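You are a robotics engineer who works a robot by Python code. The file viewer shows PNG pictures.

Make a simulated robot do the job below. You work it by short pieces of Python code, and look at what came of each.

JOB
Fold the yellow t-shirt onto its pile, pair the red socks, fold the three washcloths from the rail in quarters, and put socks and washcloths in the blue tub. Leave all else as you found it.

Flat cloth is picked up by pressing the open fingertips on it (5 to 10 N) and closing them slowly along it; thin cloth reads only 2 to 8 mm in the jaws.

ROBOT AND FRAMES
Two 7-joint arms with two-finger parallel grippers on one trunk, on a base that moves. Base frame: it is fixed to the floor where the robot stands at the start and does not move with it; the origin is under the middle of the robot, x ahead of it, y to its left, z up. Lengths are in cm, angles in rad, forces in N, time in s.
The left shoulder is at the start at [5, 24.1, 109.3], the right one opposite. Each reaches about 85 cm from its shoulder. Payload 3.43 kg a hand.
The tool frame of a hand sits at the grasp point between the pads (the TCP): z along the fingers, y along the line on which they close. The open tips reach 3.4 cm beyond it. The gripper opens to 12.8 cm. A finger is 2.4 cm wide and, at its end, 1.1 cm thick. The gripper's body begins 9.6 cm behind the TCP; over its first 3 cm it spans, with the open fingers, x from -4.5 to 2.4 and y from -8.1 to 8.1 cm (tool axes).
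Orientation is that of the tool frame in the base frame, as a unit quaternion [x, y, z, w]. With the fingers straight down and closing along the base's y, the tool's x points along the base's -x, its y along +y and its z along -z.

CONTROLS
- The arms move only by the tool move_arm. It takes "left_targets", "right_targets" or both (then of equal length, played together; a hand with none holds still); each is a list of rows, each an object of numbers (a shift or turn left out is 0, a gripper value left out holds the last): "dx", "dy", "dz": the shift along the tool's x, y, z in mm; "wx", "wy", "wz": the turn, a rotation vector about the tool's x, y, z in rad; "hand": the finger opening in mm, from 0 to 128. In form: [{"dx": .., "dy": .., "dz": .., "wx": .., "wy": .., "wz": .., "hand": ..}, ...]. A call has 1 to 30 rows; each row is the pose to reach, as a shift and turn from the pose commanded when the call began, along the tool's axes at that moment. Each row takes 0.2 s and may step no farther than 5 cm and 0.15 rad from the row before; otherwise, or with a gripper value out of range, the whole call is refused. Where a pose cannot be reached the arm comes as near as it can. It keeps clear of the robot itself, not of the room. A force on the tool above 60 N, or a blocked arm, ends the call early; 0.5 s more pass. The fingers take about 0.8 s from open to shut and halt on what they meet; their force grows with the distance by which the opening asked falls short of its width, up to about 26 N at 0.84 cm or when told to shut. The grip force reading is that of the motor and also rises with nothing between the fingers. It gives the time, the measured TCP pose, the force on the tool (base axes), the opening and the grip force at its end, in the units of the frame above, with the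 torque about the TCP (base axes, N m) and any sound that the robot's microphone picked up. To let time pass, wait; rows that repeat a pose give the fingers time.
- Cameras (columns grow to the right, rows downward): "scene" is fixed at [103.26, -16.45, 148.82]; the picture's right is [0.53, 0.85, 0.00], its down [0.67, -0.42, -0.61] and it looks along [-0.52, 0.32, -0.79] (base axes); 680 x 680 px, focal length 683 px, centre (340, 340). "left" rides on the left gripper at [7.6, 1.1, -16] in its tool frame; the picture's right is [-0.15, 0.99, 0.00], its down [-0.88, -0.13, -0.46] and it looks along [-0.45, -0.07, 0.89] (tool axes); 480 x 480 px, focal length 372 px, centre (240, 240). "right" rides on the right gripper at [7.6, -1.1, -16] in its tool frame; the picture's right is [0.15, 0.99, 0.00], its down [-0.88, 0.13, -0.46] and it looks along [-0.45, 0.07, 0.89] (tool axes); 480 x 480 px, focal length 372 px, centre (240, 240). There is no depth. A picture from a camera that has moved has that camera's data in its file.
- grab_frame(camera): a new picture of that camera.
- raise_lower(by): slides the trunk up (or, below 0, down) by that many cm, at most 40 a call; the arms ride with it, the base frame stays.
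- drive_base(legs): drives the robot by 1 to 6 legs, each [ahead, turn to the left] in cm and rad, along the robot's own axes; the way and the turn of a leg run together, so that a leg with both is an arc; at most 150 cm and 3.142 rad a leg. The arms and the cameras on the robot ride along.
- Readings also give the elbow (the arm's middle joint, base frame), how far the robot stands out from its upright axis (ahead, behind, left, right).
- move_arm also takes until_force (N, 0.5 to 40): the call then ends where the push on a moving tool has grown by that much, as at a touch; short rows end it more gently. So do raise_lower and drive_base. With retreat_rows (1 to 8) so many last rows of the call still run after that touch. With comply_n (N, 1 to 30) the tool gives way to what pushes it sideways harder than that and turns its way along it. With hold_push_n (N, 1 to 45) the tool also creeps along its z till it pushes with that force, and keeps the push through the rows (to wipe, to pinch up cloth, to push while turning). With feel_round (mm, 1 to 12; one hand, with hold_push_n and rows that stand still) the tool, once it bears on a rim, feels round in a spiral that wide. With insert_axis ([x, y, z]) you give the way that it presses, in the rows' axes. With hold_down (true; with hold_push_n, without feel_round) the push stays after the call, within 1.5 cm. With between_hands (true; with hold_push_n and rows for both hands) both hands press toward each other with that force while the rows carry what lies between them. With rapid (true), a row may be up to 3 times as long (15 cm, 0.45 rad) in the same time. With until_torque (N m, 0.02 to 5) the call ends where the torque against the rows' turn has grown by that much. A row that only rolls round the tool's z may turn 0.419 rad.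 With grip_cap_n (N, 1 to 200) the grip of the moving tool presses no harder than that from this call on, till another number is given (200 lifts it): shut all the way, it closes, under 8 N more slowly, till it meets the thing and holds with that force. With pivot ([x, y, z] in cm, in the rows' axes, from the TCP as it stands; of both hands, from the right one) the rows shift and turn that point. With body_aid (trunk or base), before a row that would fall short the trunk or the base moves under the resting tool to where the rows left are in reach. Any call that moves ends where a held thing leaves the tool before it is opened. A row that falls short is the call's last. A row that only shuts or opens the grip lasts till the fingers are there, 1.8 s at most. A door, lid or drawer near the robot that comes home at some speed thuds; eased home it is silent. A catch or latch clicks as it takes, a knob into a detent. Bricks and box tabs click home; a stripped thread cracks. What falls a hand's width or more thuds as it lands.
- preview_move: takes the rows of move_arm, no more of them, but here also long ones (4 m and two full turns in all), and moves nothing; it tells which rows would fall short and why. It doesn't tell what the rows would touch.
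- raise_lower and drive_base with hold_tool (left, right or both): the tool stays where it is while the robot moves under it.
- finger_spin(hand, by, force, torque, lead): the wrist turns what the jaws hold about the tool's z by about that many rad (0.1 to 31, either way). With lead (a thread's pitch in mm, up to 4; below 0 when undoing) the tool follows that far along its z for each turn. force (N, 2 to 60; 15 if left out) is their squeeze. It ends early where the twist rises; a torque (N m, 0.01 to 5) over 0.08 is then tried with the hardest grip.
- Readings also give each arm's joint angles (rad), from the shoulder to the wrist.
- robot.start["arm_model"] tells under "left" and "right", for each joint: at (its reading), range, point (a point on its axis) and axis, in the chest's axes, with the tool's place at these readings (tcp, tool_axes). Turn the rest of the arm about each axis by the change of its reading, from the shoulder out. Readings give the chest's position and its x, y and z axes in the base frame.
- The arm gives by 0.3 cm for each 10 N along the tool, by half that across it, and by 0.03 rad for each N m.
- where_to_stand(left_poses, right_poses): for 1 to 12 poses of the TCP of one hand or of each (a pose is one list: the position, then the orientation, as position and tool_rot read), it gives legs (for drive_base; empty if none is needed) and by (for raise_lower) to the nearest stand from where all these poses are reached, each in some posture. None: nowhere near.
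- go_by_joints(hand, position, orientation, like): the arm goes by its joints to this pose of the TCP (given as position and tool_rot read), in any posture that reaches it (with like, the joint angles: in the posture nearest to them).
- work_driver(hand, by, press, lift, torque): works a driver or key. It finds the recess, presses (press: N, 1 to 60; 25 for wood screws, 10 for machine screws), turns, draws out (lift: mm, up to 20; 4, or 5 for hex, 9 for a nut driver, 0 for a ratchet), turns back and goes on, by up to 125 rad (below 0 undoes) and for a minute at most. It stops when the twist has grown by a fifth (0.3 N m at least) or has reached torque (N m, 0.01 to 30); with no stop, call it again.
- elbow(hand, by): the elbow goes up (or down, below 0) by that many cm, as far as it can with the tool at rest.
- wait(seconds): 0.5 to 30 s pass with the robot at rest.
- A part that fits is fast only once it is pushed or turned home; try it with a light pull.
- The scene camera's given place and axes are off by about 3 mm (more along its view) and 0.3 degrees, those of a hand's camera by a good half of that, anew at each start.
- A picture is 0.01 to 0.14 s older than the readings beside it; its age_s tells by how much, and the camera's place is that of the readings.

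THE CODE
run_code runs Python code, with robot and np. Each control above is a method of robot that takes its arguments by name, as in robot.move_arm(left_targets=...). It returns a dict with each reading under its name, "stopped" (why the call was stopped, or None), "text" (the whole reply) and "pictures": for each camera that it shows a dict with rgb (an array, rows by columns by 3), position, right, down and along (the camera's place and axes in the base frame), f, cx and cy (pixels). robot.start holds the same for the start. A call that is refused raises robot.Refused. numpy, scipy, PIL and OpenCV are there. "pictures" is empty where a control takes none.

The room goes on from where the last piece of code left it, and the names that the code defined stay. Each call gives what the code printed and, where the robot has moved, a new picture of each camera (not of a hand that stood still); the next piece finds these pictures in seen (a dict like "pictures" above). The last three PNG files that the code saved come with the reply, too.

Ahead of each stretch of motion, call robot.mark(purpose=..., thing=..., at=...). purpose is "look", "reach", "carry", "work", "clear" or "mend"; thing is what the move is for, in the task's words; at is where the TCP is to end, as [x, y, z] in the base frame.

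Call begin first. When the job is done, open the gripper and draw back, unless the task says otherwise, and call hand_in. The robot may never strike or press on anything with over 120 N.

Request:
begin()

```text
The code runs in /workdir/runs/start0.
time: 0.0
left_position: [51.58, 24.11, 93.99]
left_tool_rot: [0.0, 1.0, 0.0, 0.0]
left_force: [0.0, 0.0, 0.0]
left_moment: [0.0, 0.0, 0.0]
left_grip_width: 12.81
left_gripper_force: 0.1
left_joint angles: [1.744, 0.738, -1.567, 1.503, -1.45, 1.698, -2.367]
left_elbow: [28.9, 43.5, 113.5]
right_position: [37.26, 1.43, 93.96]
right_tool_rot: [0.001, 1.0, 0.0, 0.0]
right_force: [0.0, 0.0, 0.0]
right_moment: [0.0, 0.0, 0.0]
right_grip_width: 12.81
right_gripper_force: 0.0
right_joint angles: [1.677, 0.197, -1.421, 1.759, 1.707, -1.717, 1.581]
right_elbow: [35.6, -28.2, 112.9]
trunk travel left (down, up): [-26.5, 13.7]
robot x, y, heading: [0.33, 0.13, -0.001]
stands out: [56.0, 28.0, 50.0, 33.0]
chest position: [0.0, 0.0, 109.33]
chest axes: [[1.0, 0.0, 0.0], [0.0, 1.0, 0.0], [0.0, 0.0, 1.0]]
at 0 s; pictures: scene, right, left
```

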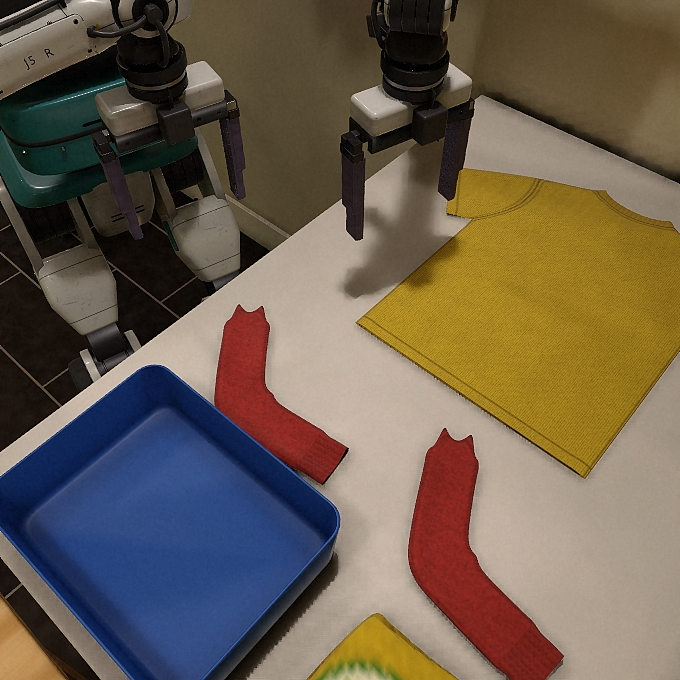

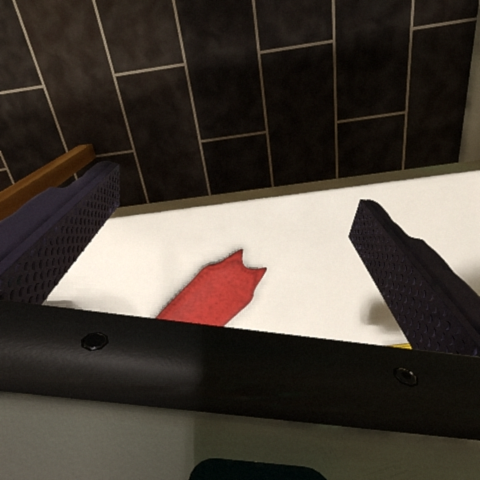

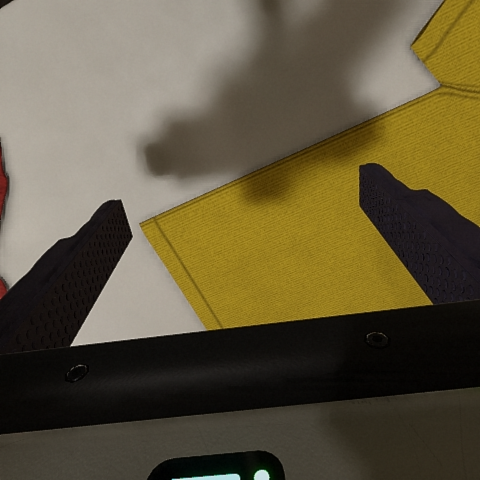

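```python
import pprint, os
from PIL import Image
s=robot.start
for k,v in s.items():
    if k=='pictures':
        for c,p in v.items():
            print(c,{a:(b if a!='rgb' else b.shape) for a,b in p.items()})
    elif k!='text': print(k, v)
print([m for m in dir(robot) if not m.startswith('_')])
print(os.getcwd(), os.listdir('.'))
Image.fromarray(s['pictures']['scene']['rgb']).resize((1360,1360),Image.LANCZOS).save('scene2.png')
```

```text
stopped None
time 0.0
left_position [51.58, 24.11, 93.99]
left_tool_rot [0.0, 1.0, 0.0, 0.0]
left_force [0.0, 0.0, 0.0]
left_moment [0.0, 0.0, 0.0]
left_grip_width 12.81
left_gripper_force 0.1
left_joint angles [1.744, 0.738, -1.567, 1.503, -1.45, 1.698, -2.367]
left_elbow [28.9, 43.5, 113.5]
right_position [37.26, 1.43, 93.96]
right_tool_rot [0.001, 1.0, 0.0, 0.0]
right_force [0.0, 0.0, 0.0]
right_moment [0.0, 0.0, 0.0]
right_grip_width 12.81
right_gripper_force 0.0
right_joint angles [1.677, 0.197, -1.421, 1.759, 1.707, -1.717, 1.581]
right_elbow [35.6, -28.2, 112.9]
trunk travel left (down, up) [-26.5, 13.7]
robot x, y, heading [0.33, 0.13, -0.001]
stands out [56.0, 28.0, 50.0, 33.0]
chest position [0.0, 0.0, 109.33]
chest axes [[1.0, 0.0, 0.0], [0.0, 1.0, 0.0], [0.0, 0.0, 1.0]]
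scene {'position': array([103.26, -16.45, 148.82]), 'right': array([0.5264, 0.8502, 0.    ]), 'down': array([ 0.6707, -0.4153, -0.6145]), 'along': array([-0.5225,  0.3235, -0.7889]), 'f': 683.3, 'cx': 340.0, 'cy': 340.0, 'age_s': 0.067, 'rgb': (680, 680, 3)}
right {'position': array([ 29.77,   0.22, 109.82]), 'right': array([-1.441e-01,  9.896e-01, -4.000e-04]), 'down': array([0.8813, 0.1285, 0.4548]), 'along': array([ 0.4501,  0.0653, -0.8906]), 'f': 372.3, 'cx': 240.0, 'cy': 240.0, 'age_s': 0.039, 'rgb': (480, 480, 3)}
left {'position': array([ 43.9 ,  25.19, 109.85]), 'right': array([ 0.1469,  0.9891, -0.0014]), 'down': array([ 0.8807, -0.1301,  0.4555]), 'along': array([ 0.4504, -0.0681, -0.8903]), 'f': 372.3, 'cx': 240.0, 'cy': 240.0, 'age_s': 0.045, 'rgb': (480, 480, 3)}
arm_model {'left': {'at': [1.74358, 0.7374, -1.56643, 1.50343, -1.45037, 1.69873, -2.36684], 'range': [[-1.15192, 2.96706], [-0.40143, 2.56563], [-2.56563, 2.56563], [0.03491, 2.51327], [-2.86234, 2.86234], [-2.00713, 2.00713], [-3.00197, 3.00197]], 'point': [[5.0, 17.68, 0.0], [5.0, 24.12, 0.0], [11.78, 30.37, 1.18], [28.93, 43.48, 4.19], [37.1, 38.27, 5.65], [51.57, 24.12, 8.27], [51.57, 24.12, 2.77]], 'axis': [[0.0, -1.0, 0.0], [-0.172, 0.0, 0.9851], [-0.7291, -0.6724, -0.1273], [0.1748, -0.0032, -0.9846], [-0.7092, 0.6933, -0.1282], [0.699, 0.7151, -0.0001], [-0.0003, 0.0004, 1.0]], 'slides': [False, False, False, False, False, False, False], 'tcp': [51.58, 24.11, -15.33], 'tool_axes': [[-1.0, -0.0007, -0.0003], [-0.0007, 1.0, -0.0005], [0.0003, -0.0004, -1.0]]}, 'right': {'at': [1.67761, 0.19687, -1.42122, 1.75964, 1.70746, -1.71705, 1.58197], 'range': [[-1.15192, 2.96706], [-0.40143, 2.56563], [-2.56563, 2.56563], [0.03491, 2.51327], [-2.86234, 2.86234], [-2.00713, 2.00713], [-3.00197, 3.00197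]], 'point': [[5.0, -17.67, 0.0], [5.0, -24.11, 0.0], [14.07, -25.93, 0.97], [35.58, -28.24, 3.58], [37.47, -18.76, 5.25], [37.27, 1.42, 8.23], [37.27, 1.42, 2.73]], 'axis': [[0.0, -1.0, 0.0], [0.1065, 0.0, -0.9943], [0.9751, -0.1956, 0.1045], [-0.1343, -0.1461, 0.9801], [-0.0098, 0.9892, 0.1461], [1.0, 0.01, -0.0004], [-0.0004, 0.0004, -1.0]], 'slides': [False, False, False, False, False, False, False], 'tcp': [37.26, 1.43, -15.37], 'tool_axes': [[-1.0, 0.0012, 0.0004], [0.0012, 1.0, 0.0004], [-0.0004, 0.0004, -1.0]]}}
['Refused', 'start']
/workdir/runs/start0 ['now.json', '.link', '.new', '.mark', '.shown', 'printed.txt', 'pics']
at 0 s; pictures: scene2.png
```

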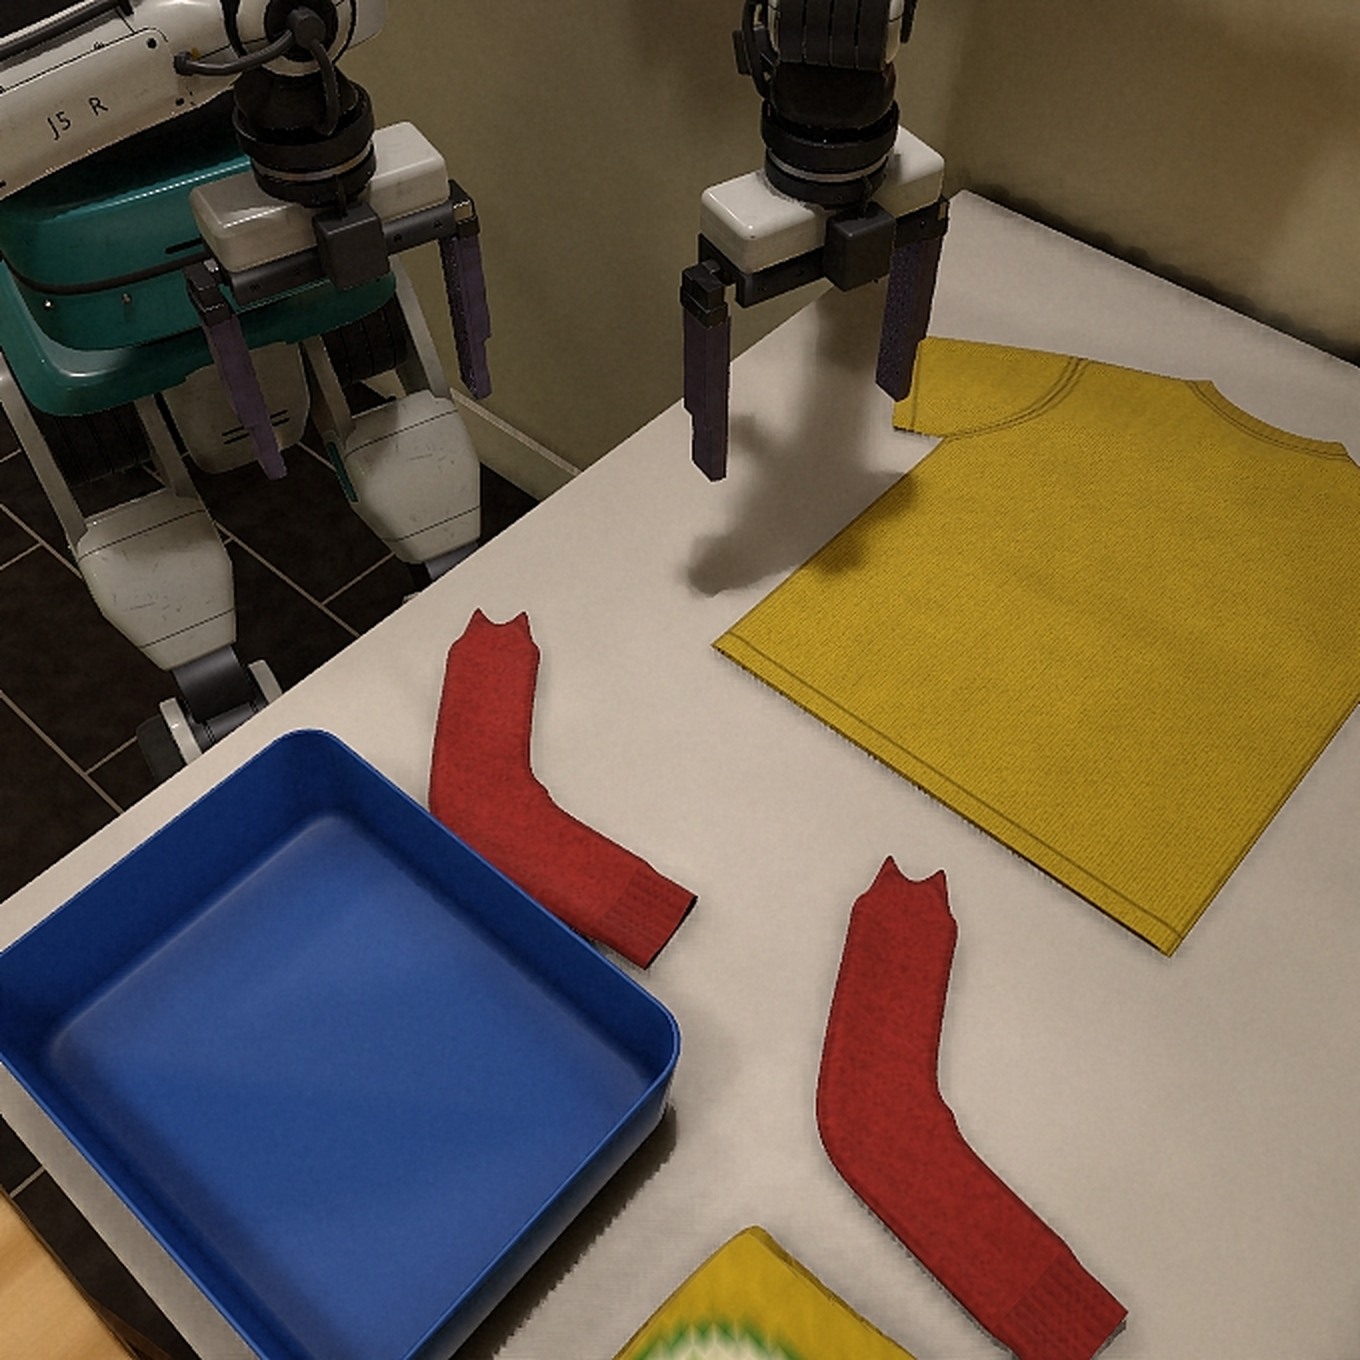

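```python
import cv2
from scipy.spatial.transform import Rotation as Rot
P0=s['pictures']
def ray(p,u,v):
    d=np.array(p['along'])+np.array(p['right'])*(u-p['cx'])/p['f']+np.array(p['down'])*(v-p['cy'])/p['f']
    return np.array(p['position'],float),d/np.linalg.norm(d)
def tri(*obs):
    A=np.zeros((3,3));b=np.zeros(3)
    for p,u,v in obs:
        o,d=ray(p,u,v);M=np.eye(3)-np.outer(d,d);A+=M;b+=M@o
    X=np.linalg.solve(A,b)
    res=[np.linalg.norm(np.cross(X-ray(p,u,v)[0],ray(p,u,v)[1])) for p,u,v in obs]
    return X.round(2),np.round(res,2)
def onz(p,u,v,z):
    o,d=ray(p,u,v);return o+d*(z-o[2])/d[2]
def proj(p,X):
    X=np.asarray(X,float)-p['position'];z=X@p['along']
    return np.stack([p['cx']+p['f']*(X@p['right'])/z,p['cy']+p['f']*(X@p['down'])/z],-1)
print(tri((P0['scene'],239,304),(P0['right'],242,249)))
print(tri((P0['scene'],263,306),(P0['right'],266,268)))
print(tri((P0['scene'],356,323),(P0['left'],140,223)))
print(tri((P0['scene'],446,214),(P0['left'],411,47)))
print(tri((P0['scene'],471,219),(P0['left'],439,86)))
```

```text
(array([45.66,  3.07, 80.28]), array([0.38, 0.38]))
(array([47.48,  5.65, 80.03]), array([0.41, 0.41]))
(array([56.22, 14.73, 80.06]), array([0.33, 0.33]))
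(array([45.64, 37.52, 79.88]), array([0.27, 0.27]))
(array([48.59, 39.8 , 79.99]), array([0.36, 0.36]))
at 0 s; pictures: none, as the robot has not moved
```

```python
from PIL import ImageDraw
def topmap(p,z=80.0,x0=25,x1=115,y0=-50,y1=85,ppc=9,grid=10,name=None):
    # picture: up = +x, left = +y
    H=int((x1-x0)*ppc);W=int((y1-y0)*ppc)
    r,c=np.mgrid[0:H,0:W]
    X=np.stack([x1-r/ppc,y1-c/ppc,np.full(r.shape,z)],-1)
    uv=proj(p,X).astype(np.float32)
    zz=(X-p['position'])@p['along']; uv[zz<1]=-10
    im=cv2.remap(p['rgb'],uv[...,0]-0.5,uv[...,1]-0.5,cv2.INTER_CUBIC)
    I=Image.fromarray(im);d=ImageDraw.Draw(I,'RGBA')
    if grid:
        for x in np.arange(np.ceil(x0/grid)*grid,x1,grid):
            d.line([(0,(x1-x)*ppc),(W,(x1-x)*ppc)],fill=(0,255,255,70));d.text((2,(x1-x)*ppc),'%g'%x,fill=(0,255,255,255))
        for y in np.arange(np.ceil(y0/grid)*grid,y1,grid):
            d.line([((y1-y)*ppc,0),((y1-y)*ppc,H)],fill=(0,255,255,70));d.text(((y1-y)*ppc+2,2),'%g'%y,fill=(0,255,255,255))
    if name: I.save(name)
    return I
topmap(P0['scene'],name='top.png')
for n,(u,v) in dict(hemN=(356,323),hemF=(585,478),slN1=(446,214),slN2=(460,169),pit=(471,219),sh=(543,179),neck1=(605,190),neck2=(670,221),tblc=(482,95),tble=(0,452),tblr=(0,555),tblr2=(100,680),tblw=(680,181),pile=(377,613),pile2=(306,680),pile3=(458,680)).items():
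    print(n,onz(P0['scene'],u,v,80).round(1))
```

```text
hemN [56.4 15.  80. ]
hemF [88.3 24.6 80. ]
slN1 [45.8 37.7 80. ]
slN2 [38.5 46.  80. ]
pit [48.6 40.2 80. ]
sh [47.3 55.6 80. ]
neck1 [54.3 61.9 80. ]
neck2 [64.4 64.9 80. ]
tblc [24.1 62.1 80. ]
tble [ 51.1 -29.4  80. ]
tblr [ 63.1 -32.6  80. ]
tblr2 [ 79.8 -27.9  80. ]
tblw [58.9 73.4 80. ]
pile [88.2 -2.9 80. ]
pile2 [ 89.7 -11.8  80. ]
pile3 [97.1  0.1 80. ]
at 0 s; pictures: top.png
```

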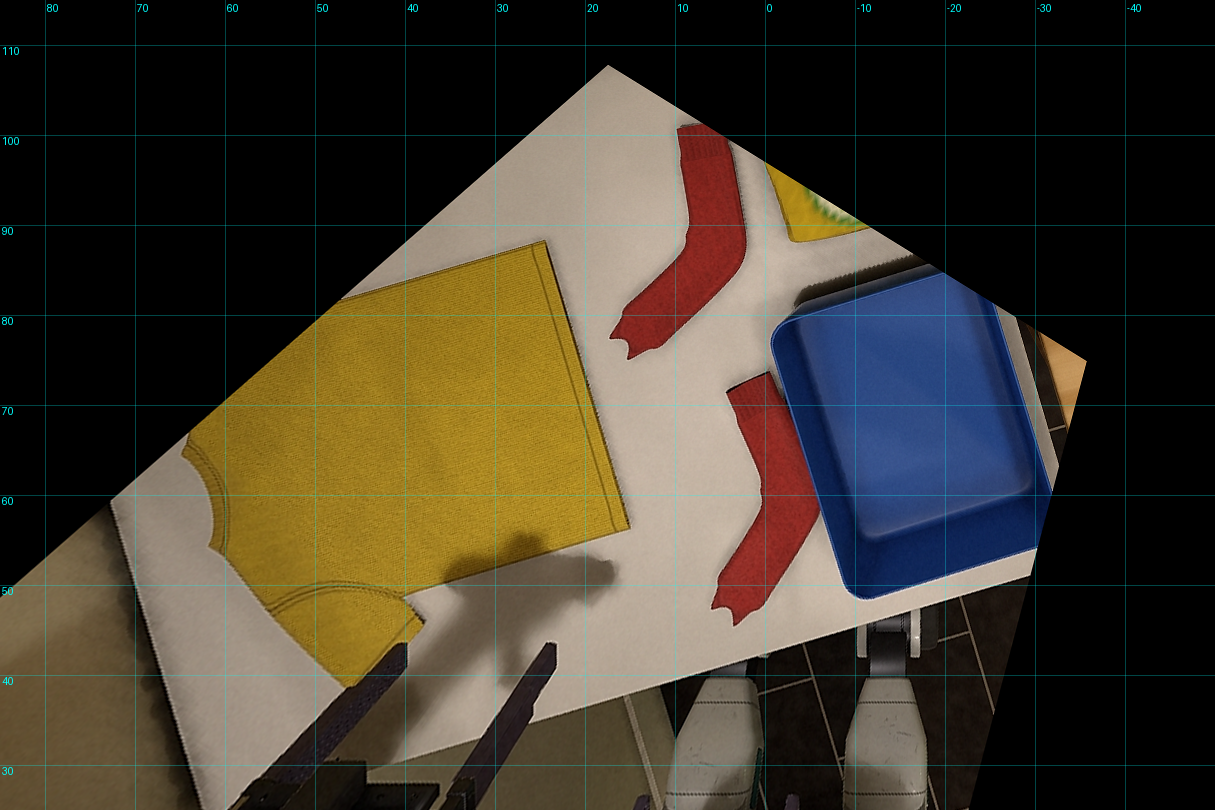

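```python
def crop(p,u0,v0,u1,v1,k=4,name='crop.png',gamma=1.0,step=20):
    a=p['rgb'][v0:v1,u0:u1].astype(float)/255
    a=(a**gamma*255).astype(np.uint8)
    I=Image.fromarray(a).resize(((u1-u0)*k,(v1-v0)*k),Image.BICUBIC);d=ImageDraw.Draw(I,'RGBA')
    if step:
        for u in range(-(-u0//step)*step,u1,step):
            d.line([((u-u0)*k,0),((u-u0)*k,8)],fill=(0,255,255,255));d.text(((u-u0)*k+2,8),str(u),fill=(0,255,255,255))
        for v in range(-(-v0//step)*step,v1,step):
            d.line([(0,(v-v0)*k),(8,(v-v0)*k)],fill=(0,255,255,255));d.text((10,(v-v0)*k-4),str(v),fill=(0,255,255,255))
        for u in range(-(-u0//step)*step,u1,step):
            for v in range(-(-v0//step)*step,v1,step):
                d.ellipse([(u-u0)*k-1,(v-v0)*k-1,(u-u0)*k+1,(v-v0)*k+1],fill=(0,255,255,160))
    I.save(name);return I
crop(P0['scene'],0,0,320,420,3,'body.png',0.6)
crop(P0['right'],0,0,480,480,2,'r0.png',0.6,40)
print(robot.preview_move(right_targets=[dict(dx=-100,dz=-150)])) 
```

```text
{'stopped': None, 'text': 'every row is in reach', 'every row is in reach': '', 'pictures': {}}
at 0 s; pictures: scene, body.png, r0.png
```

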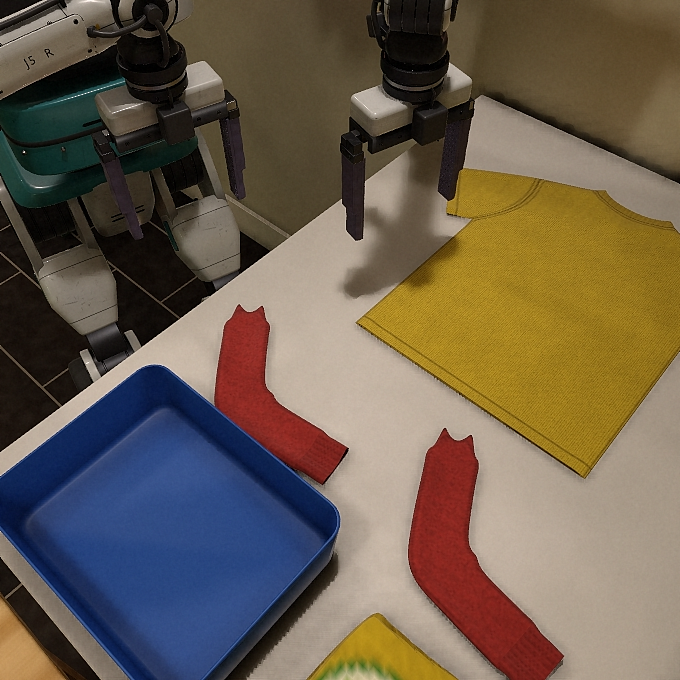

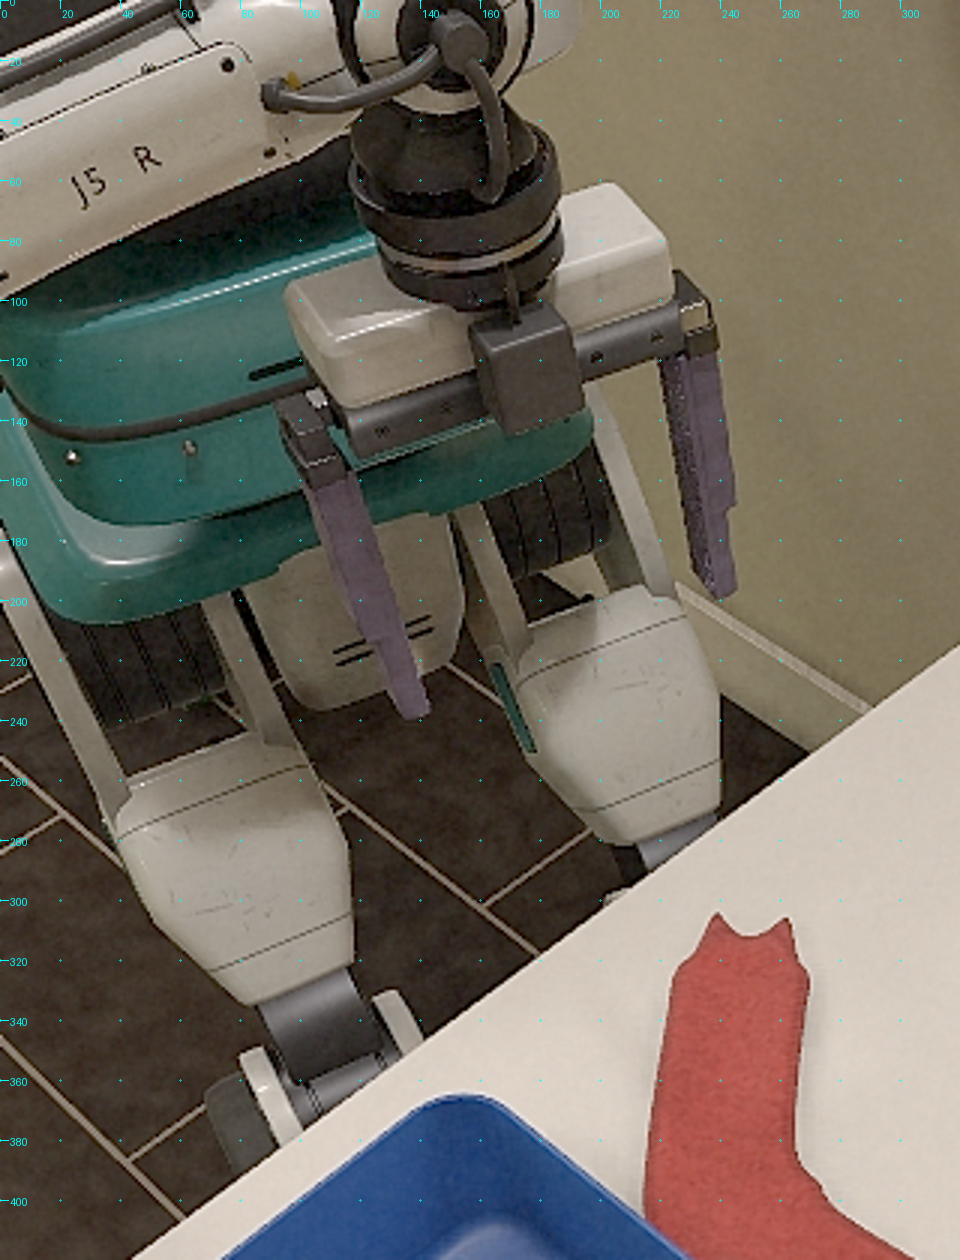

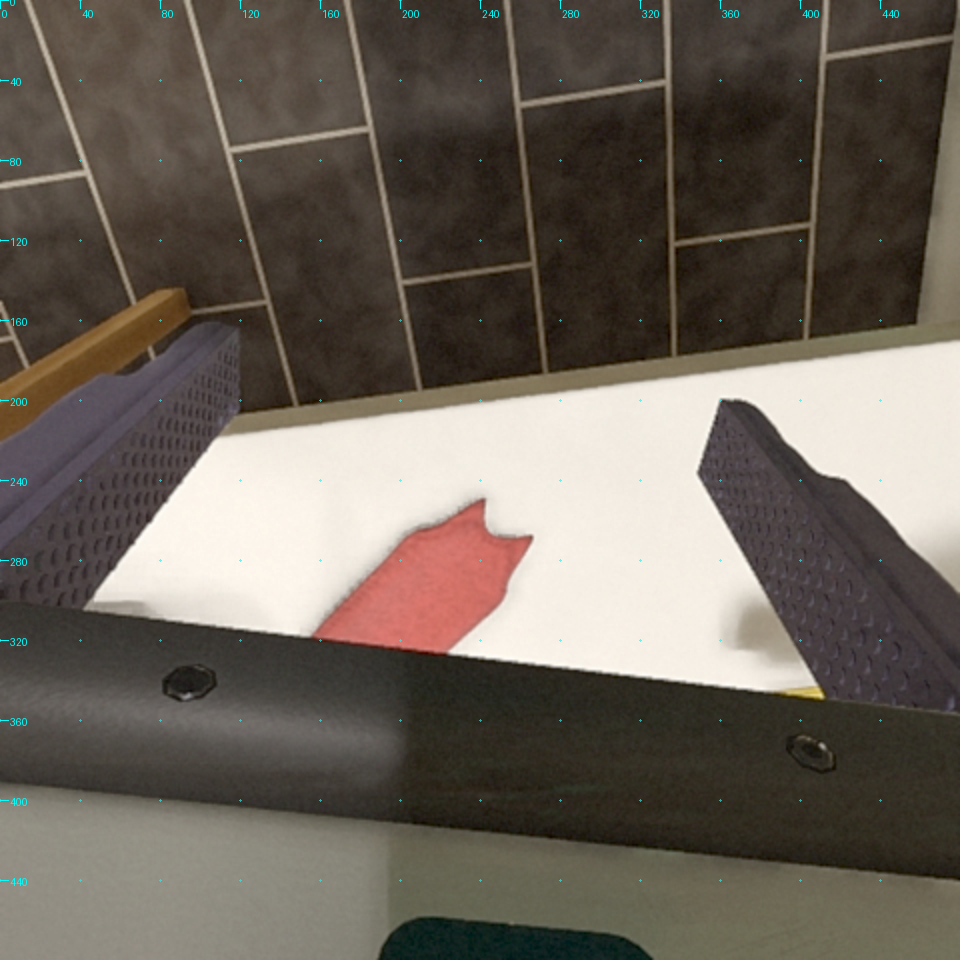

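```python
def mir(p):
    q=dict(p);M=np.array([1,-1,1])
    for k in ['position','right','down','along']: q[k]=np.array(p[k])*M
    return q
S=P0['scene'];SM=mir(S)
for n,a,b in [('seam outer',(39,279),(228,205)),('seam inner',(103,255),(173,227)),('low outer',(69,324),(240,253)),('low inner',(117,304),(196,270)),('end',(84,334),(239,269)),('teal',(32,207),(194,148)),('ankle',(130,331),(205,297)),('pelvis',(103,236),(148,220))]:
    print(n,tri((S,*a),(SM,*b)))
print(onz(P0['right'],94,157,0),onz(P0['right'],458,160,0),onz(P0['right'],475,20,0), onz(S,270,249,0), onz(S,240,231,0))
print(onz(P0['right'],110,217,80),onz(P0['right'],470,171,80),onz(P0['right'],115,208,77),onz(P0['right'],470,161,77))
```

```text
seam outer (array([  7.08, -18.1 ,  62.17]), array([0.04, 0.04]))
seam inner (array([ 7.57, -6.71, 62.44]), array([0.06, 0.06]))
low outer (array([ 12.49, -16.93,  54.68]), array([0.02, 0.02]))
low inner (array([11.71, -7.93, 54.03]), array([0.09, 0.09]))
end (array([ 14.67, -15.4 ,  53.05]), array([0.07, 0.07]))
teal (array([  5.9 , -14.14,  75.8 ]), array([0.13, 0.13]))
ankle (array([14.23, -7.77, 48.73]), array([0.14, 0.14]))
pelvis (array([-1.66, -4.51, 58.31]), array([0.1, 0.1]))
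[ 64.10928918 -38.69129516   0.        ] [49.36063838 68.77932251  0.        ] [14.46224967 58.37000766  0.        ] [-36.86435773  44.94820046   0.        ] [-48.93177681  40.70271204   0.        ]
[44.24801393 -9.135717   80.        ] [35.81702715 20.18408039 80.        ] [44.69546283 -9.59552148 77.        ] [35.556178   21.80595577 77.        ]
at 0 s; pictures: none, as the robot has not moved
```

```python
from scipy.spatial.transform import Slerp
from scipy.interpolate import PchipInterpolator
from scipy.optimize import least_squares
TH=0.287
Uv=np.array([np.cos(TH),np.sin(TH),0]);Vv=np.array([-np.sin(TH),np.cos(TH),0]);Zv=np.array([0,0,1.])
def T(u,v,z): return Uv*u+Vv*v+Zv*z
def toT(X):
    X=np.asarray(X,float);return np.stack([X@Uv,X@Vv,X[...,2]],-1)
R0=Rot.from_quat([0,1,0,0])
def ori(yaw=0,tilt=0,tdir=0,table=True):
    """fingers down, closing along (table) y turned by yaw (deg); then fingers lean by tilt (deg) toward direction tdir (deg)"""
    th=TH if table else 0
    a=th+np.radians(tdir)
    ax=np.array([np.sin(a),-np.cos(a),0])
    return Rot.from_rotvec(ax*np.radians(tilt))*Rot.from_rotvec([0,0,th+np.radians(yaw)])*R0
ST=dict(s)
LOG=[]
def upd(r):
    for k,v in r.items():
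        if k not in('pictures','text'): ST[k]=v
    LOG.append(r)
    return r
def pose(h): return np.array(ST[h+'_position'],float),Rot.from_quat(ST[h+'_tool_rot'])
def show(r=None):
    if r is not None and r.get('stopped'): print('STOPPED:',r['stopped'])
    for h in('left','right'):
        p,R=pose(h)
        print(h,'T',toT(p).round(2),'z-axis',toT(R.apply([0,0,1])).round(2),'y-axis',toT(R.apply([0,1,0])).round(2),'F',toT(ST[h+'_force']).round(1),'grip',ST[h+'_grip_width'],ST[h+'_gripper_force'],'elbowT',toT(ST[h+'_elbow']).round(0),'q',ST[h+'_joint angles'])
    print('t',ST['time'],'base',ST['robot x, y, heading'],'chest',ST['chest position'],toT(ST['chest position']).round(1))
AM=s['arm_model']
def fk(h,q):
    m=AM[h];R=np.eye(3);t=np.zeros(3);pts=[]
    for i in range(7):
        pts.append(R@np.array(m['point'][i])+t)
        Ri=Rot.from_rotvec(np.array(m['axis'][i])/np.linalg.norm(m['axis'][i])*(q[i]-m['at'][i])).as_matrix();pi=np.array(m['point'][i])
        t=R@(pi-Ri@pi)+t;R=R@Ri
    return R@np.array(m['tcp'])+t,R@np.array(m['tool_axes']).T,pts
def chest():
    return np.array(ST['chest position'],float),np.array(ST['chest axes'],float).T
def chestT(u,v,z,yaw=0): return T(u,v,z),Rot.from_rotvec([0,0,TH+np.radians(yaw)]).as_matrix()
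def ik(h,p,R,q0=None,ch=None,marg=0.05):
    c,A=ch if ch is not None else chest()
    pl=A.T@(np.asarray(p)-c);Rl=A.T@R.as_matrix()
    rg=np.array(AM[h]['range']);lo=rg[:,0]+marg;hi=rg[:,1]-marg
    q0=np.clip(np.array(ST[h+'_joint angles'] if q0 is None else q0,float),lo+1e-4,hi-1e-4)
    def f(q):
        a,B,_=fk(h,q);return np.r_[a-pl,30*Rot.from_matrix(B@Rl.T).as_rotvec(),0.15*(q-q0)]
    o=least_squares(f,q0,bounds=(lo,hi),max_nfev=60)
    e=f(o.x);return o.x,np.linalg.norm(e[:3]),np.linalg.norm(e[3:6])/30,A@fk(h,o.x)[2][3]+c
def rel(p0,Rb,p,R,hand=None):
    d=Rb.inv().apply(np.asarray(p)-p0)*10;w=(Rb.inv()*R).as_rotvec()
    r=dict(dx=float(d[0]),dy=float(d[1]),dz=float(d[2]),wx=float(w[0]),wy=float(w[1]),wz=float(w[2]))
    if hand is not None: r['hand']=float(np.clip(hand,0,128))
    return r
def curve(p0,Rb,g0,wps,step,rstep):
    """wps: list of (pos,R or None,hand mm or None); returns function of s in 0..1 and the number of rows it needs"""
    P=[p0];Rs=[Rb];G=[g0];anyg=False
    for w in wps:
        P.append(np.asarray(w[0],float));Rs.append(w[1] if len(w)>1 and w[1] is not None else Rs[-1])
        g=w[2] if len(w)>2 else None
        anyg|=g is not None;G.append(g if g is not None else G[-1])
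    L=[max(np.linalg.norm(P[i+1]-P[i])/step,(Rs[i].inv()*Rs[i+1]).magnitude()/rstep,0.05) for i in range(len(P)-1)]
    return P,Rs,G,anyg,np.array(L)
def plan(left=None,right=None,step=3.5,rstep=0.11,n=None,ease=True,base=None,hold=0):
    C={}
    for h,w in(('left',left),('right',right)):
        if w:
            p0,Rb=(base or {}).get(h) or pose(h)
            C[h]=curve(p0,Rb,ST[h+'_grip_width']*10,w,step,rstep)
    if len(C)==2 and len(left)==len(right):
        L=np.maximum(C['left'][4],C['right'][4])
        for h in C: C[h]=C[h][:4]+(L,)
    N=n or int(np.ceil(max(c[4].sum() for c in C.values())+(1.5 if ease else 0)))
    while True:
        w=np.ones(N)
        if ease and N>=4: w[0]=.55;w[-1]=.4;w[-2]=.8
        ss=np.cumsum(w)/w.sum();ss[-1]=1
        out={};ok=True;ab={}
        for h,(P,Rs,G,anyg,L) in C.items():
            k=np.r_[0,np.cumsum(L)]/L.sum();k[-1]=1
            pp=PchipInterpolator(k,toT(np.array(P)))(ss);pp=np.array([T(*a) for a in pp])
            rr=Slerp(k,Rot.concatenate(Rs))(ss);gg=np.interp(ss,k,G)
            rows=[rel(P[0],Rs[0],pp[i],rr[i],gg[i] if anyg else None) for i in range(N)]
            a=np.array([[0]*6]+[[r[x] for x in('dx','dy','dz','wx','wy','wz')] for r in rows]);d=np.diff(a,axis=0)
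            rq=Rot.from_rotvec(a[:,3:])
            if np.linalg.norm(d[:,:3],axis=1).max()>49 or (rq[:-1].inv()*rq[1:]).magnitude().max()>0.145: ok=False
            out[h+'_targets']=rows+[dict(rows[-1]) for _ in range(hold)];ab[h]=(pp,rr)
        if ok: break
        N+=1
    plan.ab=ab
    return out
def go(left=None,right=None,step=3.5,rstep=0.11,n=None,ease=True,base=None,hold=0,check=True,quiet=False,**kw):
    a=plan(left,right,step,rstep,n,ease,base,hold)
    if check:
        t=robot.preview_move(**a)['text']
        if 'every row is in reach' not in t: raise Exception('preview: '+t)
    r=upd(robot.move_arm(**a,**kw))
    if not quiet: show(r)
    return r
def mark(purpose,thing,at): robot.mark(purpose=purpose,thing=thing,at=[float(round(x,1)) for x in at])
CAM={'left':(np.array([7.6,1.1,-16]),[-0.15,0.99,0],[-0.88,-0.13,-0.46],[-0.45,-0.07,0.89]),'right':(np.array([7.6,-1.1,-16]),[0.15,0.99,0],[-0.88,0.13,-0.46],[-0.45,0.07,0.89])}
def vcam(h,p,R):
    c=CAM[h];return dict(position=p+R.apply(c[0]),right=R.apply(c[1]),down=R.apply(c[2]),along=R.apply(c[3]),f=372.3,cx=240,cy=240)
Rl=ori(-30,35,-30,table=False);pl=np.array([56,-20,121.])
c=vcam('right',pl,Rl)
for n,X in dict(pileN=T(84,-28,83),pileF=T(108,-28,83),pileFR=T(108,-48,83),farL=T(112,-10,80),wood=T(60,-60,60),woodfar=T(90,-90,80)).items(): print(n,proj(c,X).round())
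print(ik('right',pl,Rl))
a=plan(right=[(pl,Rl)]);print(len(a['right_targets']),robot.preview_move(**a)['text'])
```

```text
pileN [452.  98.]
pileF [485. 181.]
pileFR [380. 211.]
farL [606. 144.]
wood [205.   6.]
woodfar [193. 216.]
(array([ 2.18660468,  0.41549406, -1.48391814,  1.28680854,  1.4043412 ,
       -1.91927942,  1.27101832]), np.float64(0.000866328619232254), np.float64(1.954275634605339e-05), array([ 28.70616935, -34.8052319 , 126.31940047]))
13 every row is in reach
at 0 s; pictures: scene
```

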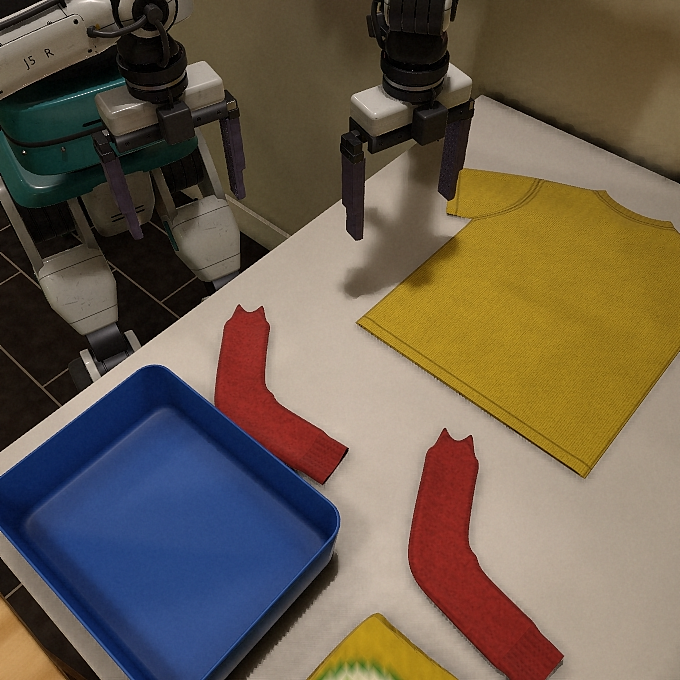

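```python
Rl=ori(-17,32,-19,table=False);pl=np.array([55,-19,120.])
c=vcam('right',pl,Rl)
for n,X in dict(pileN=T(84,-28,83),pileF=T(108,-28,83),pileFR=T(108,-48,83),farL=T(112,-10,80),wood=T(60,-60,60),woodfar=T(90,-90,80)).items(): print(n,proj(c,X).round())
mark('look','pile and rail',pl)
r=go(right=[(pl,Rl)])
print(r['text'])
```

```text
pileN [391. 151.]
pileF [407. 227.]
pileFR [315. 242.]
farL [502. 210.]
wood [176.  18.]
woodfar [131. 222.]
left T [56.29  8.5  93.99] z-axis [ 0.  0. -1.] y-axis [0.28 0.96 0.  ] F [ 0.4  0.5 -1. ] grip 12.81 0.0 elbowT [ 40.  34. 114.] q [1.744, 0.737, -1.567, 1.504, -1.45, 1.698, -2.367]
right T [ 47.39 -33.88 120.02] z-axis [ 0.43 -0.3  -0.85] y-axis [ 0.55  0.83 -0.02] F [0.1 0.4 0.5] grip 12.81 0.1 elbowT [ 16. -43. 127.] q [2.236, 0.485, -1.553, 1.363, 1.559, -1.805, 1.11]
t 3.0 base [0.33, 0.13, -0.001] chest [0.0, -0.01, 109.33] [ -0.   -0.  109.3]
time: 3.0
left_position: [51.58, 24.09, 93.99]
left_tool_rot: [0.0, 1.0, 0.0, 0.0]
left_force: [0.2, 0.6, -1.0]
left_moment: [-0.07, -0.08, 0.1]
left_grip_width: 12.81
left_gripper_force: 0.0
left_joint angles: [1.744, 0.737, -1.567, 1.504, -1.45, 1.698, -2.367]
left_elbow: [28.9, 43.5, 113.5]
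right_position: [55.04, -19.08, 120.02]
right_tool_rot: [0.139, 0.952, -0.05, 0.27]
right_force: [0.0, 0.4, 0.5]
right_moment: [-0.04, 0.29, -0.09]
right_grip_width: 12.81
right_gripper_force: 0.1
right_joint angles: [2.236, 0.485, -1.553, 1.363, 1.559, -1.805, 1.11]
right_elbow: [27.3, -36.8, 126.9]
right joints allow a turn about the tool's z of: [1.92, -4.014]
trunk travel left (down, up): [-26.5, 13.7]
robot x, y, heading: [0.33, 0.13, -0.001]
stands out: [60.0, 28.0, 50.0, 43.0]
chest position: [0.0, -0.01, 109.33]
chest axes: [[1.0, 0.0, 0.0], [0.0, 1.0, 0.0001], [0.0, -0.0001, 1.0]]
at 3 s; pictures: scene, right
```

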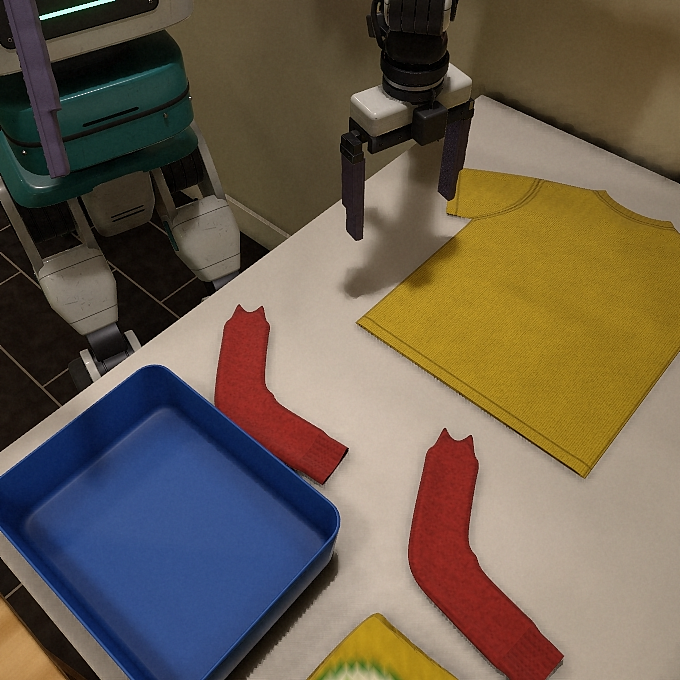

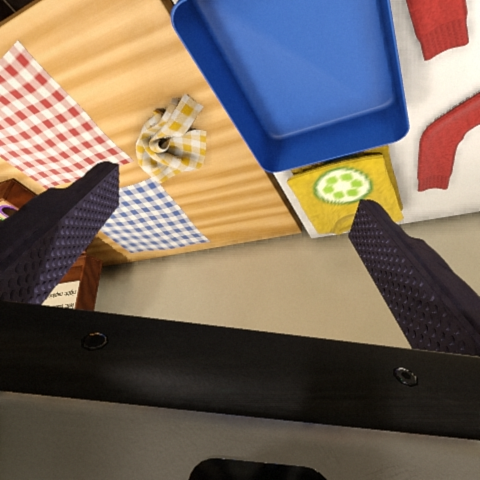

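```python
L1=seen['right'];S1=seen['scene']
Image.fromarray(L1['rgb'][::-1,::-1]).resize((1440,1440),Image.LANCZOS).save('l1.png')
crop(L1,260,120,440,260,7,'pile.png')
Image.fromarray(L1['rgb'][160:320,0:130][::-1,::-1]).resize((130*7,160*7),Image.LANCZOS).save('card.png')
```

```text
at 3 s; pictures: l1.png, pile.png, card.png
```

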